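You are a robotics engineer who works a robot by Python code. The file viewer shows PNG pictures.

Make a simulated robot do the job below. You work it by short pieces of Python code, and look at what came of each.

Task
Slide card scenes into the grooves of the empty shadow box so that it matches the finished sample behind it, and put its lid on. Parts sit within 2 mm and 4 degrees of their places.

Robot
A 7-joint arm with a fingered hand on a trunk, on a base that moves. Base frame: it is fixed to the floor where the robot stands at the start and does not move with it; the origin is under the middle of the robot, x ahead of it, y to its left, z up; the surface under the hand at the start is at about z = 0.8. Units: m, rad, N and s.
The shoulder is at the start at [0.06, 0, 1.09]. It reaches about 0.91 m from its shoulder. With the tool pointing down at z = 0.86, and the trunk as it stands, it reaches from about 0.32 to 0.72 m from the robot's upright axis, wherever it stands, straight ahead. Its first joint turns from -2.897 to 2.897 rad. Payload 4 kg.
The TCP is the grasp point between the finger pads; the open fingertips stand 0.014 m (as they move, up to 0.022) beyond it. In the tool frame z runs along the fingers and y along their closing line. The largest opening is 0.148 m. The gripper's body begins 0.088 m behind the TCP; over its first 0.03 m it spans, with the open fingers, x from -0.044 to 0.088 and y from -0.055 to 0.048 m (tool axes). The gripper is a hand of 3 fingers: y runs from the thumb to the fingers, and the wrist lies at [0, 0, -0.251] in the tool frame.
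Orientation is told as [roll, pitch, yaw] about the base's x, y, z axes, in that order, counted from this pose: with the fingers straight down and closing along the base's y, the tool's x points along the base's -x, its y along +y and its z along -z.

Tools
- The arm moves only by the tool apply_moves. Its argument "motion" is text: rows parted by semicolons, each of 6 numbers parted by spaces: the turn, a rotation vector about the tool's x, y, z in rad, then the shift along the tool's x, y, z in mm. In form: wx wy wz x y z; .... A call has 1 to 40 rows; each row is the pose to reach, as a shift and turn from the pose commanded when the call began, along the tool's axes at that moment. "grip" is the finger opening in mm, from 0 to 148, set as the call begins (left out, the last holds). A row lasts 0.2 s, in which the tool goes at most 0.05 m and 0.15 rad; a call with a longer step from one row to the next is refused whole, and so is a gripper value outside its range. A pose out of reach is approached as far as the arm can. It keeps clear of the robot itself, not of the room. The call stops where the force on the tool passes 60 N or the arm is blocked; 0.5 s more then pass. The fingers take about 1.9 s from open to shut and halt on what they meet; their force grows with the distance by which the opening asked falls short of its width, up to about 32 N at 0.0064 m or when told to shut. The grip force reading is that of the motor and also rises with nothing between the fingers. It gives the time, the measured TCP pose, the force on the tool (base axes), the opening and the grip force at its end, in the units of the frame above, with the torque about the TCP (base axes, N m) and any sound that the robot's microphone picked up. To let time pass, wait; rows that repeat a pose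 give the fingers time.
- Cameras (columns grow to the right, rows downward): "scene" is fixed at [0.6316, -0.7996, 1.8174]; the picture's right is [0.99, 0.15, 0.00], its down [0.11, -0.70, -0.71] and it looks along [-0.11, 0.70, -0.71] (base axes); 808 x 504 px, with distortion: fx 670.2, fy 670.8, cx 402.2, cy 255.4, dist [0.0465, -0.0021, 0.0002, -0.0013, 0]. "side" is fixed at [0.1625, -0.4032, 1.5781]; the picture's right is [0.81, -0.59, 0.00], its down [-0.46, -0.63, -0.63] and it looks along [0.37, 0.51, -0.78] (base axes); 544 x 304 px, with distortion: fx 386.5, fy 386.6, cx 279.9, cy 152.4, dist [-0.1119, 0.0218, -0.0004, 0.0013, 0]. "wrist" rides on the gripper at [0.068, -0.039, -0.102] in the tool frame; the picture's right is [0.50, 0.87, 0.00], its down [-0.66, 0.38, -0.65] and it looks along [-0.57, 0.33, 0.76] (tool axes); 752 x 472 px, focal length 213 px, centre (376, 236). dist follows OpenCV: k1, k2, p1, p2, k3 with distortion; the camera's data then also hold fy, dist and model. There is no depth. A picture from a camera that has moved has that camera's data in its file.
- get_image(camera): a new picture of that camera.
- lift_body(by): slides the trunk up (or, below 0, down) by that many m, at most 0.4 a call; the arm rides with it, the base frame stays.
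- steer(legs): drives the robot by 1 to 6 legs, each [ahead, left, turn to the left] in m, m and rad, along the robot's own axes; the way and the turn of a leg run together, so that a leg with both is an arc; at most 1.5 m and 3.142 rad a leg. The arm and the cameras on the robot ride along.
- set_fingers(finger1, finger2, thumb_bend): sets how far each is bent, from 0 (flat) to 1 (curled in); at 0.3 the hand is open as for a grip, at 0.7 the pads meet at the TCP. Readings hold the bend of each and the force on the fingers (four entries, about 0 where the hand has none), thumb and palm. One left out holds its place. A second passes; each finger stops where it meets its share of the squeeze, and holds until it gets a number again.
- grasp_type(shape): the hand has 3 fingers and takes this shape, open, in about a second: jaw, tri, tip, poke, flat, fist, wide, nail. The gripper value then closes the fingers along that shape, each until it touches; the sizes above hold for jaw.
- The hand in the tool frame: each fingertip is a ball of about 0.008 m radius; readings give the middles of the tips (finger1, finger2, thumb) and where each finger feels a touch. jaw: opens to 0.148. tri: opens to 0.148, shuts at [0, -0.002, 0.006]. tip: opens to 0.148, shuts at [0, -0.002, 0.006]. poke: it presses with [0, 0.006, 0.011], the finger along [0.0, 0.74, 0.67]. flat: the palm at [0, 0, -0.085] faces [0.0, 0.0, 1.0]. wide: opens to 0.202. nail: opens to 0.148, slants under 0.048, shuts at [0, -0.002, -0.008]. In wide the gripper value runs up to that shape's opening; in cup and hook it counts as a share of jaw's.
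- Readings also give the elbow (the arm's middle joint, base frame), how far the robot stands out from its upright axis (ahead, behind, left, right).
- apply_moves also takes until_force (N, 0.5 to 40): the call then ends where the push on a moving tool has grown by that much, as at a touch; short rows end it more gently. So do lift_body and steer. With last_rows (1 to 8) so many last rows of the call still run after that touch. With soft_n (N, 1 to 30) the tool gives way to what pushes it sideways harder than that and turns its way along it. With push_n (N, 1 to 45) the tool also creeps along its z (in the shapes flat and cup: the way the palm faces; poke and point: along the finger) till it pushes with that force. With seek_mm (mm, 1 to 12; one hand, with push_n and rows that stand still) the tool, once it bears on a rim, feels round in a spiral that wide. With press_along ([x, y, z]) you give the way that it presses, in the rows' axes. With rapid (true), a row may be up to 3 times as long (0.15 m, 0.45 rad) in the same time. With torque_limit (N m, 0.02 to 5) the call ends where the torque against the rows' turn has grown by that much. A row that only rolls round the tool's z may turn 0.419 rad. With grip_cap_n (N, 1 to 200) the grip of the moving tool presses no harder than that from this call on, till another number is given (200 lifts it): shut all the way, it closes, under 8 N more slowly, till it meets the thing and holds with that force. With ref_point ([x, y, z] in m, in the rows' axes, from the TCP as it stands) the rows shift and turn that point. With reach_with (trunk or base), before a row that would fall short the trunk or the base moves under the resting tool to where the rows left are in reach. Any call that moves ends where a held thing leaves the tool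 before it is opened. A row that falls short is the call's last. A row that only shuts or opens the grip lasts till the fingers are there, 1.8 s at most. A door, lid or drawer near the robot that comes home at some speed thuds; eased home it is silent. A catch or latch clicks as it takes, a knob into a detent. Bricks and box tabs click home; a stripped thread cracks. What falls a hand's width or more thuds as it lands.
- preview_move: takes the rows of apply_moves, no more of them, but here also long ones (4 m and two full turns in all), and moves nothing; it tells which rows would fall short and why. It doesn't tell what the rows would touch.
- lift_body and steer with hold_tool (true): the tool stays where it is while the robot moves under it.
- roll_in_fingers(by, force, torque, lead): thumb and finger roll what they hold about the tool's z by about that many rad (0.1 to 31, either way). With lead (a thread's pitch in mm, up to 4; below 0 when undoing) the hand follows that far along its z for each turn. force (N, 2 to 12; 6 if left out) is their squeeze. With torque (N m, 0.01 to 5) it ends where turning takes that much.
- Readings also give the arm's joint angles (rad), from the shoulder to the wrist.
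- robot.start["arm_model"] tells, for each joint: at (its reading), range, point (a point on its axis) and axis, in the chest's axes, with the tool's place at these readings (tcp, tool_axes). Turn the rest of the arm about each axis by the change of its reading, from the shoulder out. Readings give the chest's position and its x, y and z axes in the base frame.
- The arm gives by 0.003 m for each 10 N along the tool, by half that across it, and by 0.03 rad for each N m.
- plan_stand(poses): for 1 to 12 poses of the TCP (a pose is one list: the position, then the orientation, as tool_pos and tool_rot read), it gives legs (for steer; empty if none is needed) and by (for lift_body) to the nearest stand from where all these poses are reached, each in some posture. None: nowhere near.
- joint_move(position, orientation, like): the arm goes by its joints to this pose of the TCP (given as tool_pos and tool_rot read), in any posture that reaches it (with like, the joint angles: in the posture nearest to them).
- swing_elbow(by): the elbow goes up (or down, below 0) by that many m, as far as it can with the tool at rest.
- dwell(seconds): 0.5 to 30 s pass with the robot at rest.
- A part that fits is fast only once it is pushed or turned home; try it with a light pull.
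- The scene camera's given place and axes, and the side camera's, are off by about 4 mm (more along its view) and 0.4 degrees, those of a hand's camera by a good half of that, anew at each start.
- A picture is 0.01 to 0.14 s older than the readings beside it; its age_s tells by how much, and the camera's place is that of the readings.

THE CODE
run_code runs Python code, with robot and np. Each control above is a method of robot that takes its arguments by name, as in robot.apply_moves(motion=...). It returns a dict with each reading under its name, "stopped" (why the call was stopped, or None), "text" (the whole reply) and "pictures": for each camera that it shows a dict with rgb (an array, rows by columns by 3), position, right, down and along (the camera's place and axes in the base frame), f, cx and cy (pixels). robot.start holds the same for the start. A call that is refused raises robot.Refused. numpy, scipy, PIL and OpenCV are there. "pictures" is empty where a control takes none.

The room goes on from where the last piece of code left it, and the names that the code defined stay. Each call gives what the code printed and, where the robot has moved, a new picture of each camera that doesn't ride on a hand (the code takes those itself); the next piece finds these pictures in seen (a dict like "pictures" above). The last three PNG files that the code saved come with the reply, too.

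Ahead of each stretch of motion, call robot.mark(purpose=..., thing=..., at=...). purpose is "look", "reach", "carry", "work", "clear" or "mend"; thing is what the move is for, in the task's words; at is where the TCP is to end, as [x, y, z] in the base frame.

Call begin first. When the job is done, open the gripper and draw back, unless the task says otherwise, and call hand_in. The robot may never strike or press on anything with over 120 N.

Request:
begin()

```text
The code runs in /workdir/runs/start0.
t: 0.0
tool_pos: [0.4339, 0.0554, 1.0928]
tool_rot: [0.0, 0.0, -0.002]
ft_force: [-0.1, -0.6, 0.6]
moment: [0.01, -0.01, -0.02]
grip_width: 0.1479
finger_force: 0.1
shape: jaw
bend: [0.3, 0.3, 0.3]
finger forces: [0.1, 0.1, 0.0, 0.0, 0.0, 0.1]
fingertips: [[0.0703, 0.0405, 0.0061], [-0.0714, 0.0412, 0.0057], [0.0003, -0.0827, 0.0055]]
joint angles: [0.091, 0.077, 0.251, 1.854, -0.021, 1.213, -1.403]
elbow: [0.1233, 0.0046, 1.4245]
trunk travel left (down, up): [-0.525, 0.065]
robot x, y, heading: [-0.0001, 0.0008, -0.0]
stands out: [0.516, 0.285, 0.327, 0.261]
chest position: [-0.0, -0.0007, 1.0907]
chest axes: [[1.0, 0.0, 0.0], [0.0, 1.0, -0.0001], [0.0, 0.0001, 1.0]]
at 0 s; pictures: scene, side
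```

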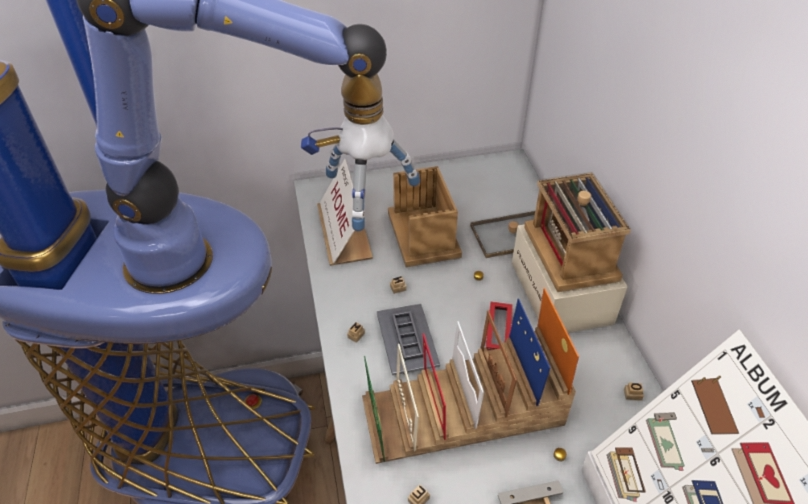

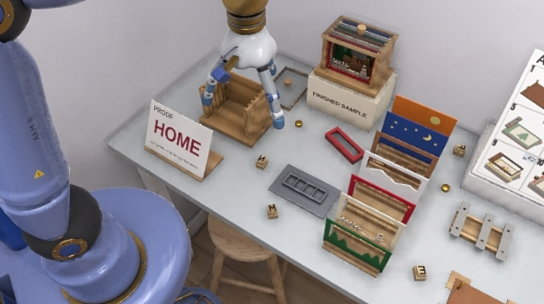

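```python
import numpy as np, cv2, os
from PIL import Image
print(robot.start.keys())
for k,v in robot.start.items():
    if k not in('pictures','text'): print(k, v)
for c,p in robot.start['pictures'].items():
    print(c,{k:(v if k!='rgb' else v.shape) for k,v in p.items()})
w=robot.get_image(camera='wrist')
print(w.keys())
print({k:(v if k!='rgb' else v.shape) for k,v in w['pictures']['wrist'].items()})
def save(img,name,box=None,s=1):
    im=Image.fromarray(img)
    if box: im=im.crop(box)
    im=im.resize((int(im.width*s),int(im.height*s)),Image.LANCZOS)
    im.save(name)
save(w['pictures']['wrist']['rgb'],'w0.png',s=2)
save(robot.start['pictures']['scene']['rgb'],'s0.png',(300,130,680,504),4)
save(robot.start['pictures']['side']['rgb'],'d0.png',(130,0,544,304),4)
print(os.getcwd(),os.listdir('.'))
```

```text
dict_keys(['stopped', 'text', 't', 'tool_pos', 'tool_rot', 'ft_force', 'moment', 'grip_width', 'finger_force', 'shape', 'bend', 'finger forces', 'fingertips', 'joint angles', 'elbow', 'trunk travel left (down, up)', 'robot x, y, heading', 'stands out', 'chest position', 'chest axes', 'pictures', 'arm_model'])
stopped None
t 0.0
tool_pos [0.4339, 0.0554, 1.0928]
tool_rot [0.0, 0.0, -0.002]
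ft_force [-0.1, -0.6, 0.6]
moment [0.01, -0.01, -0.02]
grip_width 0.1479
finger_force 0.1
shape jaw
bend [0.3, 0.3, 0.3]
finger forces [0.1, 0.1, 0.0, 0.0, 0.0, 0.1]
fingertips [[0.0703, 0.0405, 0.0061], [-0.0714, 0.0412, 0.0057], [0.0003, -0.0827, 0.0055]]
joint angles [0.091, 0.077, 0.251, 1.854, -0.021, 1.213, -1.403]
elbow [0.1233, 0.0046, 1.4245]
trunk travel left (down, up) [-0.525, 0.065]
robot x, y, heading [-0.0001, 0.0008, -0.0]
stands out [0.516, 0.285, 0.327, 0.261]
chest position [-0.0, -0.0007, 1.0907]
chest axes [[1.0, 0.0, 0.0], [0.0, 1.0, -0.0001], [0.0, 0.0001, 1.0]]
arm_model {'at': [0.09076, 0.07697, 0.25203, 1.85319, -0.02042, 1.21388, -1.40307], 'range': [[-2.86234, 2.86234], [-1.46608, 2.05949], [-2.56563, 2.56563], [0.03491, 2.56563], [-2.86234, 2.86234], [-2.00713, 2.00713], [-3.00197, 3.00197]], 'point': [[0.06, -0.0001, -0.1617], [0.06, -0.0001, 0.0002], [0.0677, -0.0008, 0.1009], [0.1217, 0.0034, 0.3331], [0.23, 0.021, 0.3311], [0.4331, 0.0554, 0.2543], [0.4331, 0.0554, 0.1843]], 'axis': [[0.0, 0.0001, -1.0], [0.0907, 0.9959, 0.0001], [0.0766, -0.0071, 0.997], [-0.1597, 0.987, 0.0192], [0.9238, 0.1563, -0.3494], [-0.1668, 0.986, 0.0], [0.0001, 0.0001, -1.0]], 'slides': [False, False, False, False, False, False, False], 'tcp': [0.4332, 0.0554, 0.0036], 'tool_axes': [[-1.0, 0.0, -0.0001], [0.0, 1.0, 0.0001], [0.0001, 0.0001, -1.0]]}
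scene {'position': array([ 0.6316, -0.7996,  1.8174]), 'right': array([0.9885, 0.151 , 0.    ]), 'down': array([ 0.1068, -0.6992, -0.7069]), 'along': array([-0.1068,  0.6988, -0.7073]), 'f': 670.2, 'cx': 402.2, 'cy': 255.4, 'fy': 670.8, 'dist': array([ 0.0465, -0.0021,  0.0002, -0.0013,  0.    ]), 'model': 'radial', 'age_s': 0.028, 'rgb': (504, 808, 3)}
wrist {'position': array([0.365 , 0.0159, 1.195 ]), 'right': array([-4.987e-01,  8.668e-01, -5.000e-04]), 'down': array([0.6557, 0.3776, 0.6538]), 'along': array([ 0.567 ,  0.3257, -0.7567]), 'f': 213.1, 'cx': 376.0, 'cy': 236.0, 'age_s': 0.045, 'rgb': (472, 752, 3)}
side {'position': array([ 0.1625, -0.4032,  1.5781]), 'right': array([ 0.8092, -0.5875,  0.    ]), 'down': array([-0.4558, -0.6278, -0.6309]), 'along': array([ 0.3707,  0.5106, -0.7758]), 'f': 386.5, 'cx': 279.9, 'cy': 152.4, 'fy': 386.6, 'dist': array([-0.1119,  0.0218, -0.0004,  0.0013,  0.    ]), 'model': 'radial', 'age_s': 0.043, 'rgb': (304, 544, 3)}
dict_keys(['stopped', 'text', 'taken', 'pictures'])
{'position': array([0.365 , 0.0159, 1.195 ]), 'right': array([-4.987e-01,  8.668e-01, -5.000e-04]), 'down': array([0.6557, 0.3776, 0.6538]), 'along': array([ 0.567 ,  0.3257, -0.7567]), 'f': 213.1, 'cx': 376.0, 'cy': 236.0, 'age_s': 0.045, 'rgb': (472, 752, 3)}
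/workdir/runs/start0 ['now.json', '.link', 's0.png', '.new', '.mark', 'd0.png', '.shown', 'printed.txt', 'w0.png', 'pics']
at 0 s; pictures: w0.png, s0.png, d0.png
```

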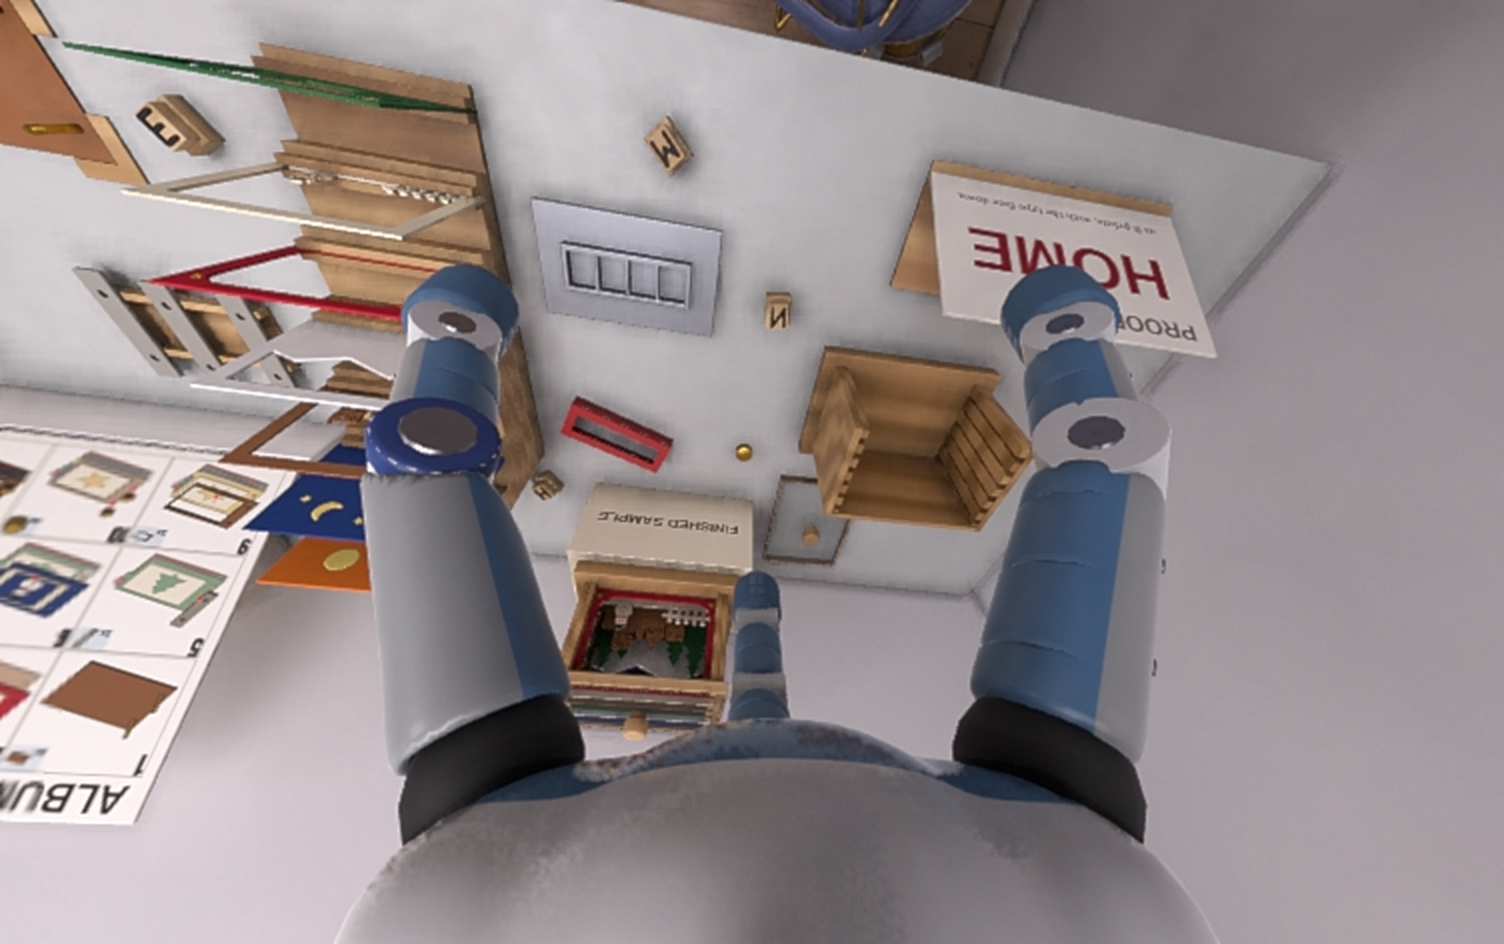

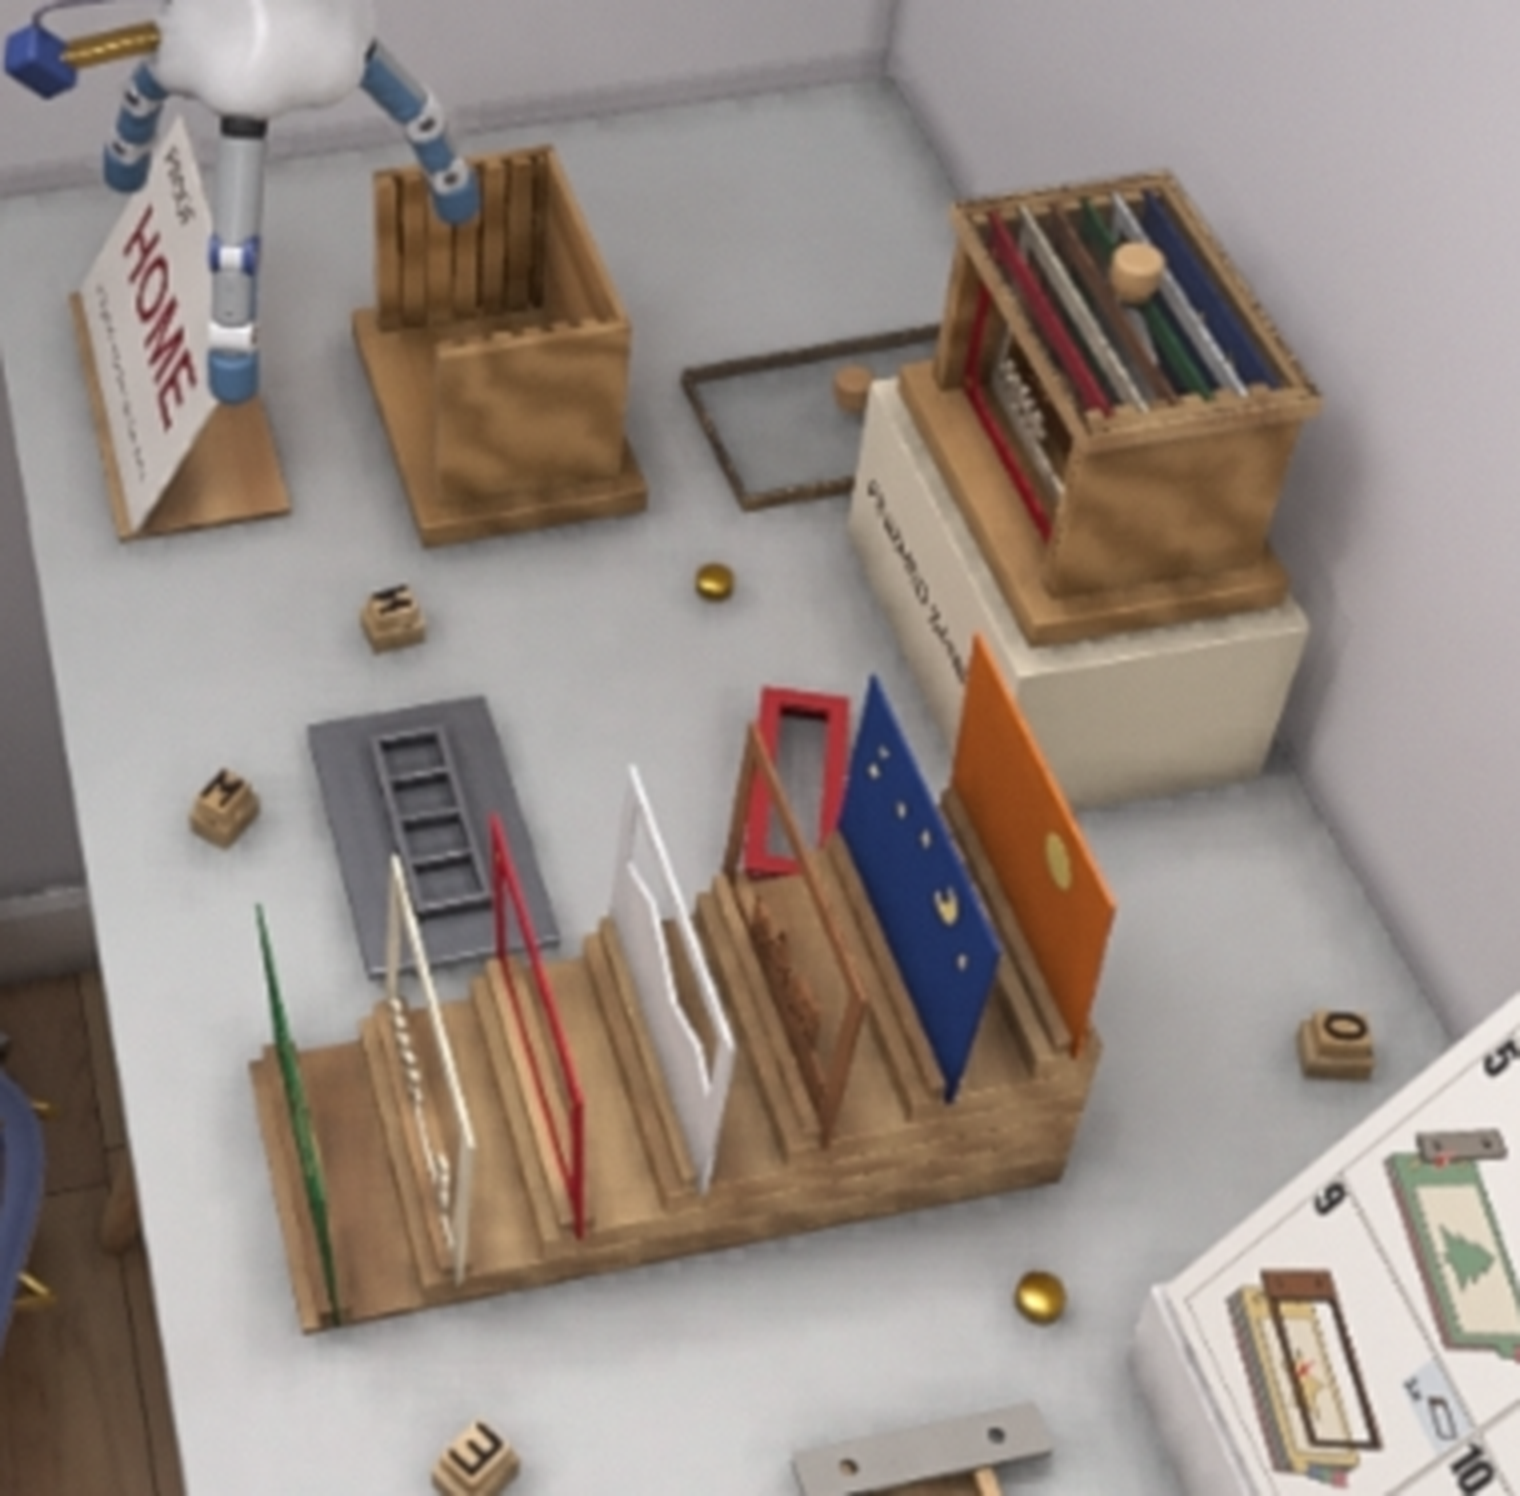

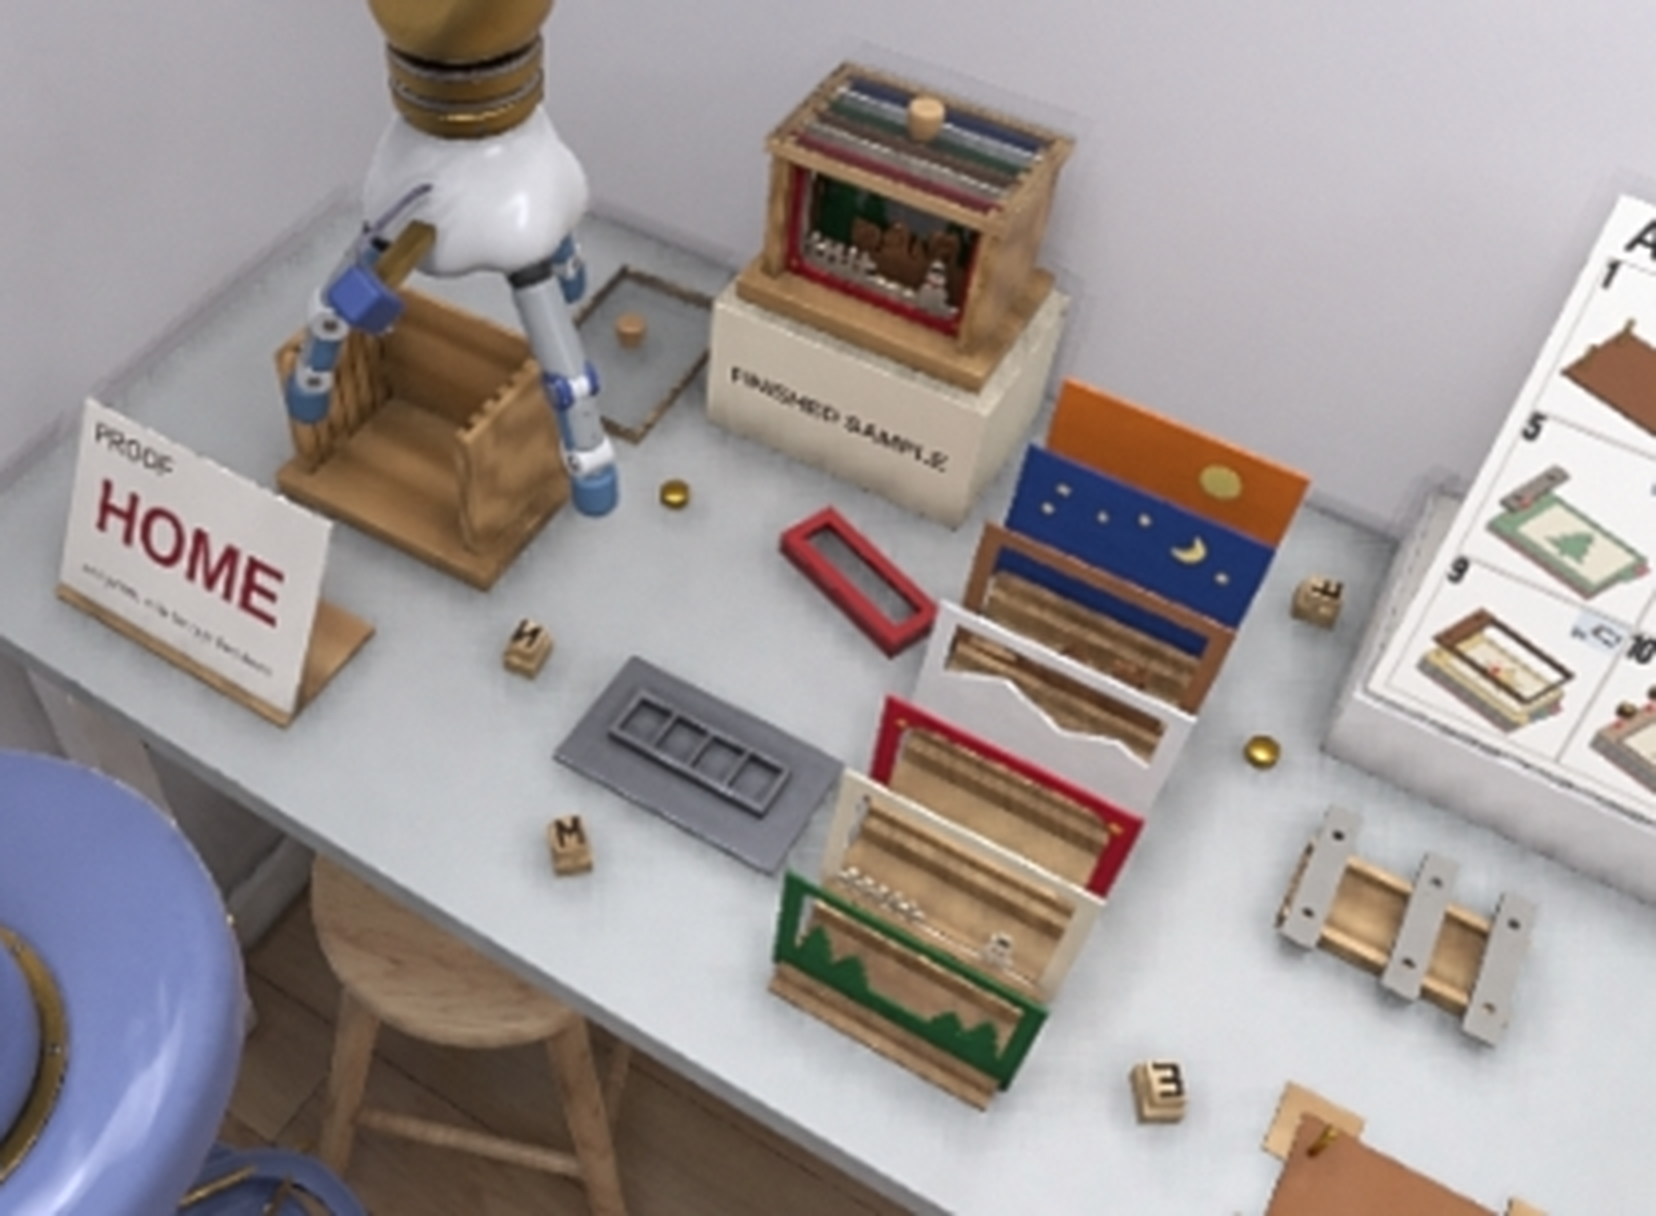

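```python
S0=robot.start['pictures']['scene']; D0=robot.start['pictures']['side']; W0=w['pictures']['wrist']
def camK(c):
    return np.array([[c['f'],0,c['cx']],[0,c.get('fy',c['f']),c['cy']],[0,0,1.]]), np.array(c.get('dist',np.zeros(5)),float)
def camR(c):
    R=np.array([c['right'],c['down'],c['along']],float)
    u,s,vt=np.linalg.svd(R); return u@vt
def proj(c,P):
    P=np.atleast_2d(np.array(P,float)); K,d=camK(c); R=camR(c)
    Q=(P-c['position'])@R.T
    uv,_=cv2.projectPoints(Q,np.zeros(3),np.zeros(3),K,d); return uv[:,0,:]
def ray(c,uv):
    K,d=camK(c); n=cv2.undistortPoints(np.array([[uv]],float),K,d)[0,0]
    v=camR(c).T@np.array([n[0],n[1],1]); return v/np.linalg.norm(v)
def onz(c,uv,z):
    v=ray(c,uv); return c['position']+v*(z-c['position'][2])/v[2]
def tri(*obs):
    A=np.zeros((3,3)); b=np.zeros(3)
    for c,uv in obs:
        v=ray(c,uv); M=np.eye(3)-np.outer(v,v); A+=M; b+=M@c['position']
    P=np.linalg.solve(A,b)
    return P,[np.round(proj(c,P)[0]-np.array(uv),1) for c,uv in obs]
def zoom(c,box,s,name,pts=None,lines=None,grid=10,rot=False,gam=1.0):
    img=c['rgb'] if isinstance(c,dict) else c
    x0,y0,x1,y1=box
    im=cv2.resize(img[y0:y1,x0:x1],None,fx=s,fy=s,interpolation=cv2.INTER_CUBIC)
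    if gam!=1: im=(255*(im/255.)**gam).astype(np.uint8)
    im=np.ascontiguousarray(im)
    T=lambda p:(int(round(((p[0]-x0+.5)*s-.5)*16)),int(round(((p[1]-y0+.5)*s-.5)*16)))
    if grid:
        for x in range(-(-x0//grid)*grid,x1,grid):
            X=T((x,0))[0]//16; cv2.line(im,(X,0),(X,8),(255,255,0),1); cv2.putText(im,str(x),(X-12,20),0,.4,(255,0,0),1,cv2.LINE_AA)
        for y in range(-(-y0//grid)*grid,y1,grid):
            Y=T((0,y))[1]//16; cv2.line(im,(0,Y),(8,Y),(255,255,0),1); cv2.putText(im,str(y),(10,Y+4),0,.4,(255,0,0),1,cv2.LINE_AA)
    if lines is not None:
        for a,b in lines: cv2.line(im,T(a),T(b),(0,255,255),1,cv2.LINE_AA,4)
    if pts is not None:
        for p in pts: cv2.circle(im,T(p),3*16,(255,0,255),1,cv2.LINE_AA,4)
    if rot: im=im[::-1,::-1]
    Image.fromarray(im).save(name); return im
zoom(S0,(520,165,640,295),10,'a.png')
zoom(D0,(305,5,410,105),12,'b.png')
zoom(W0,(270,270,390,380),11,'c.png',rot=True,grid=0,gam=0.7)
```

```text
at 0 s; pictures: a.png, b.png, c.png
```

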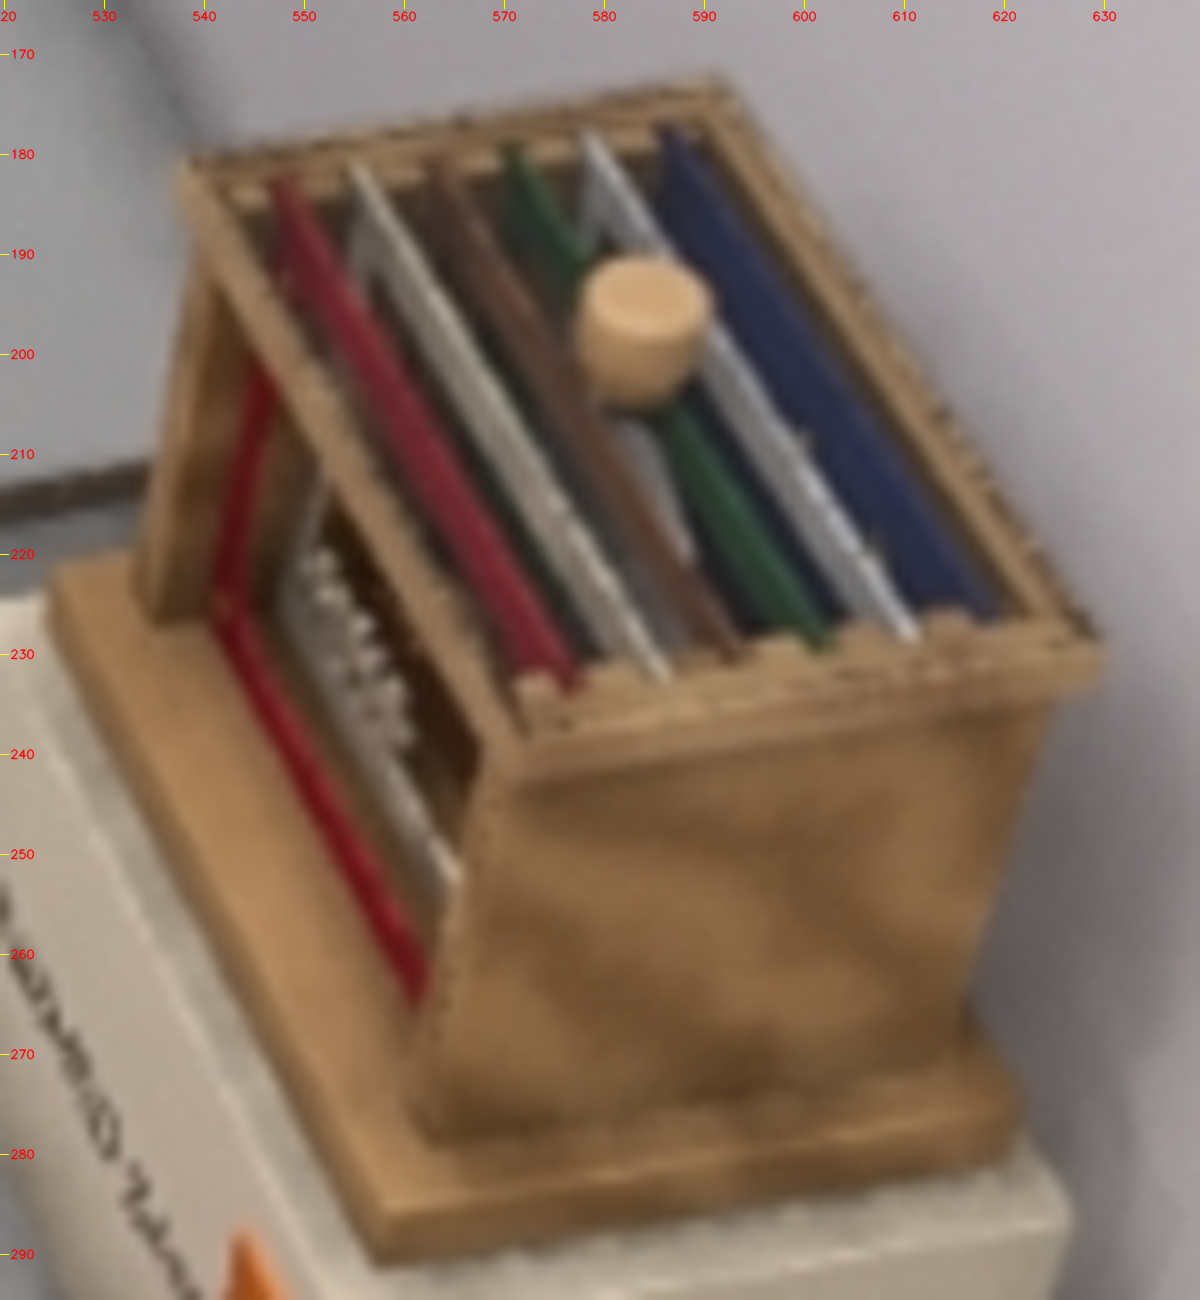

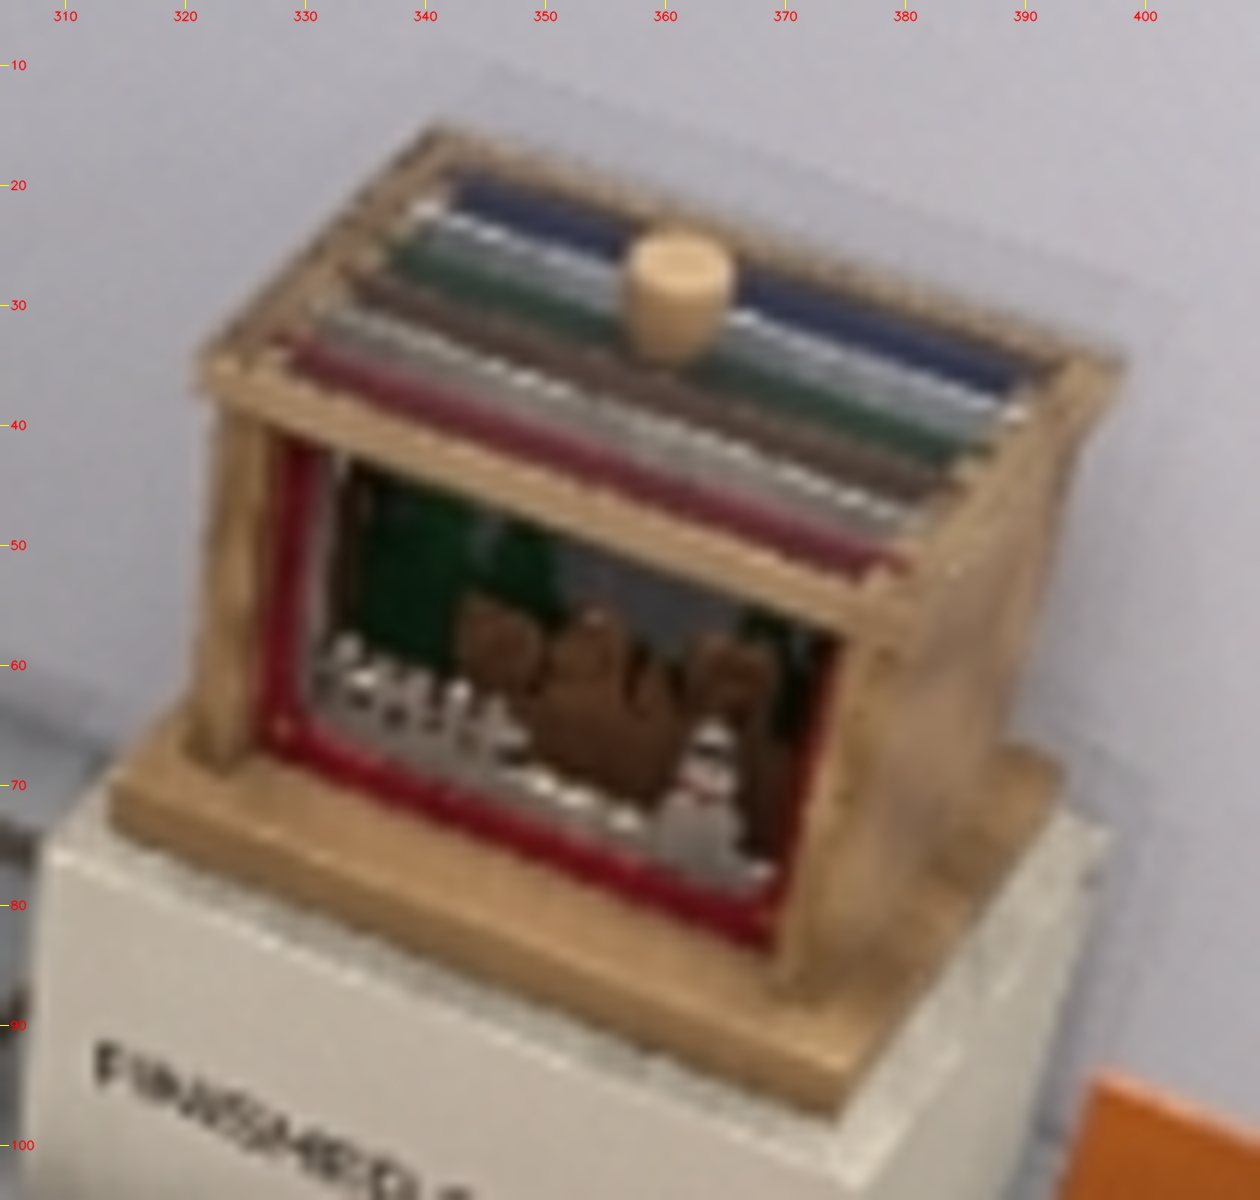

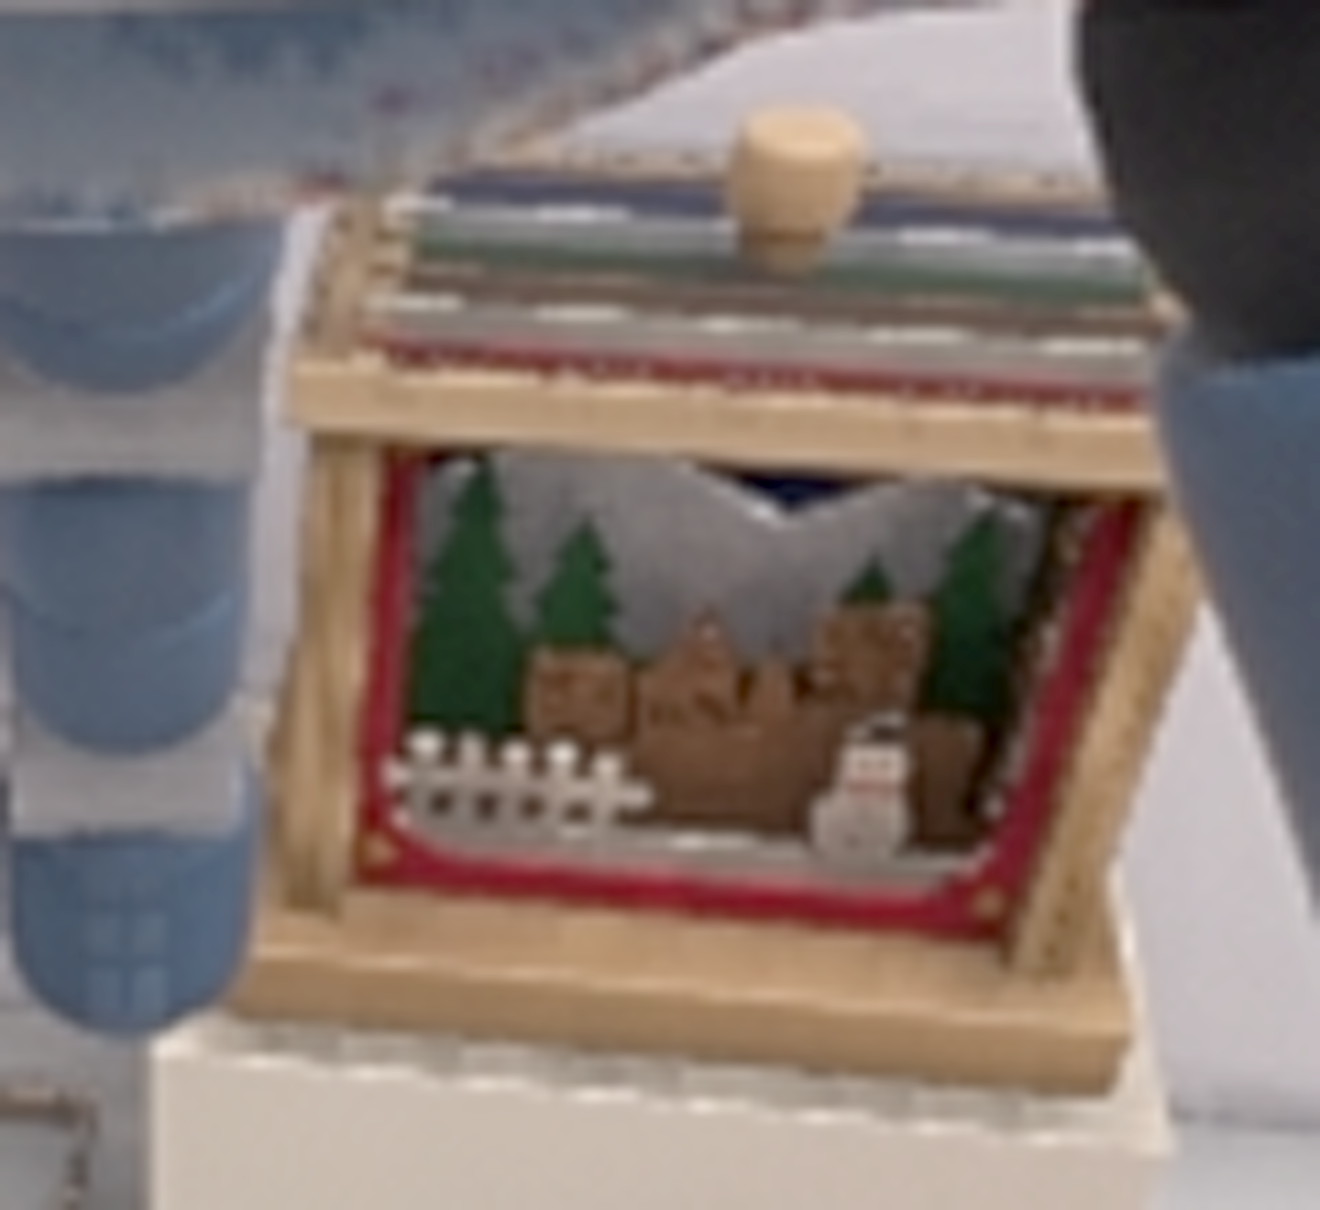

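```python
zoom(S0,(380,155,480,275),11,'a.png',gam=0.8)
zoom(D0,(190,60,290,155),12,'b.png',gam=0.8)
zoom(W0,(390,165,530,275),10,'c.png',gam=0.8)
```

```text
at 0 s; pictures: a.png, b.png, c.png
```

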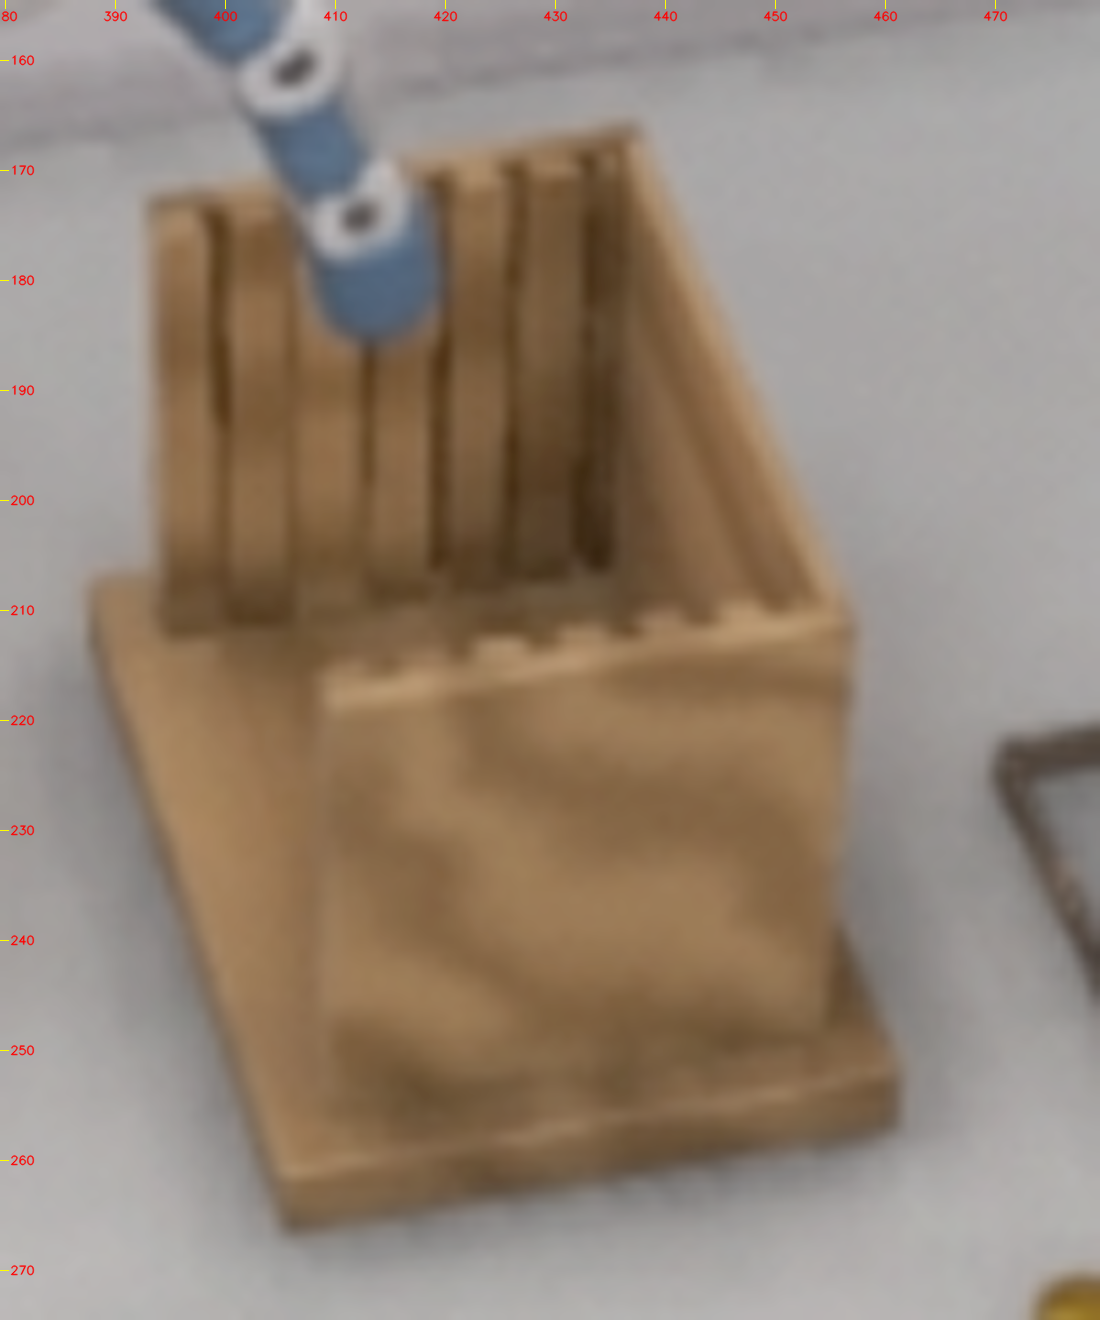

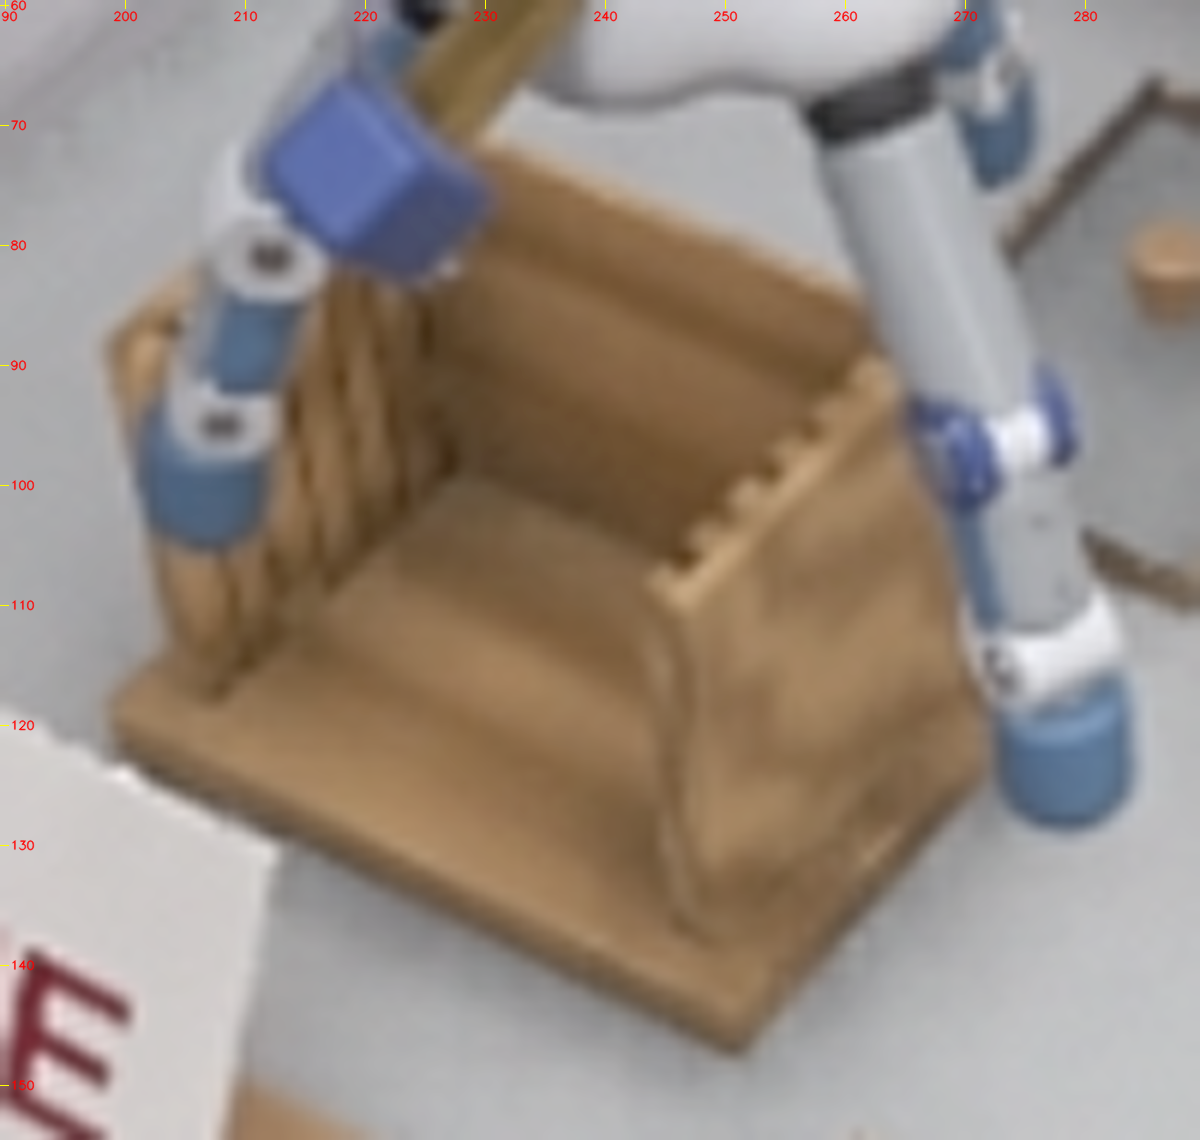

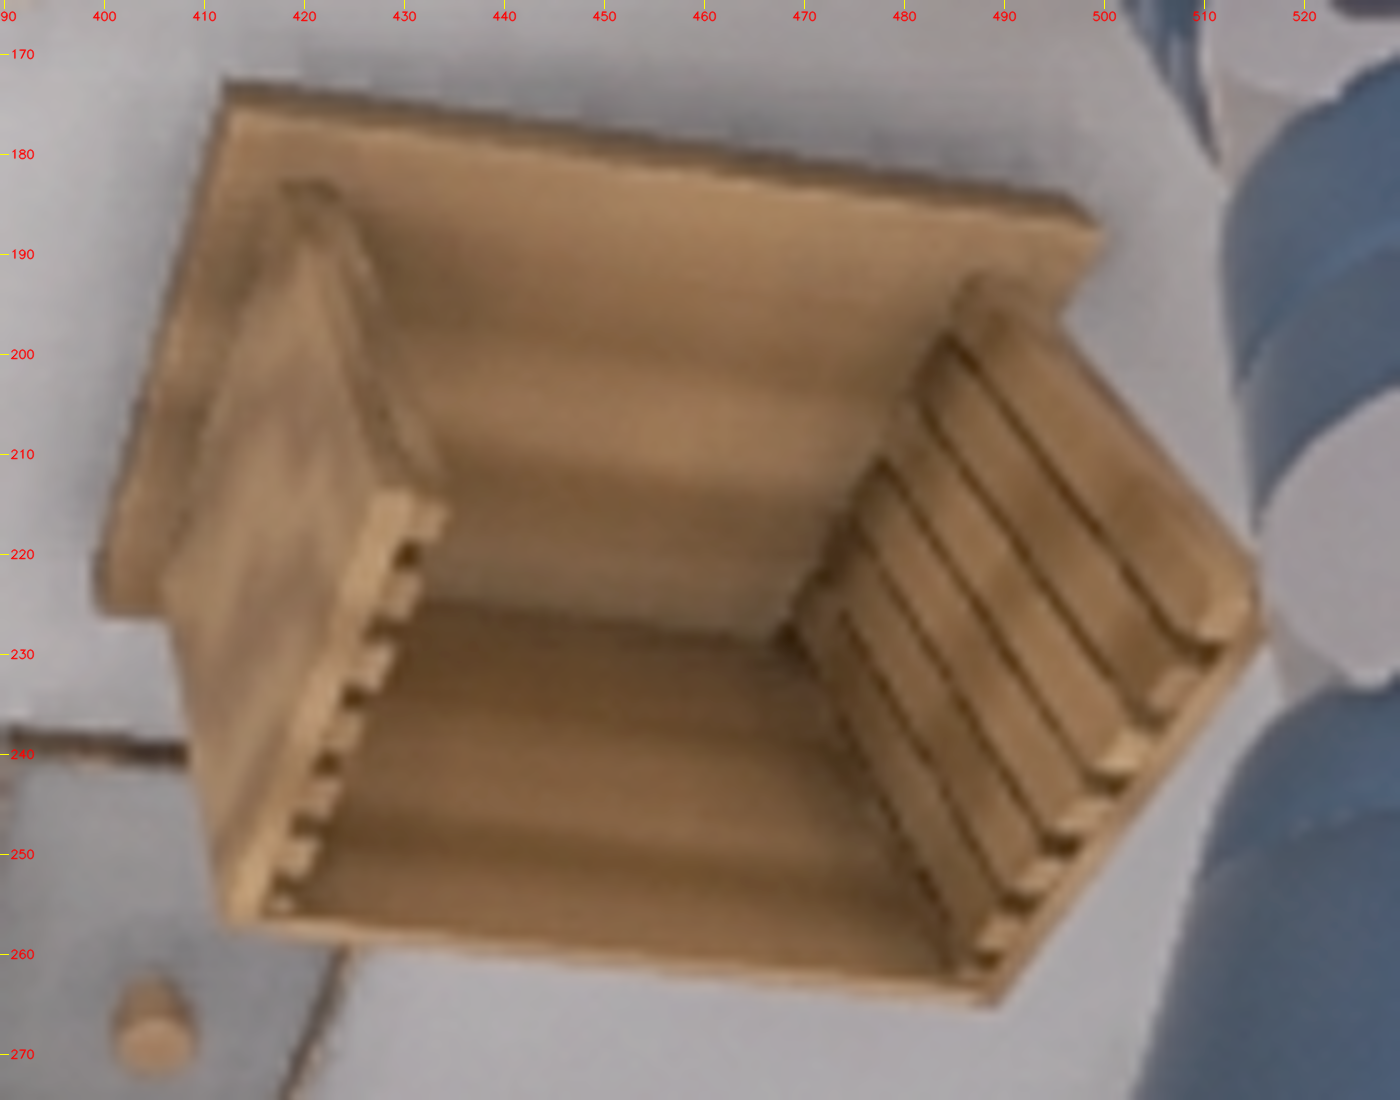

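```python
zoom(S0,(355,280,585,470),7,'a.png',gam=0.8)
zoom(D0,(310,85,470,285),7,'b.png',gam=0.8)
zoom(W0,(20,10,280,310),5,'c.png',gam=0.8,grid=20)
```

```text
at 0 s; pictures: a.png, b.png, c.png
```

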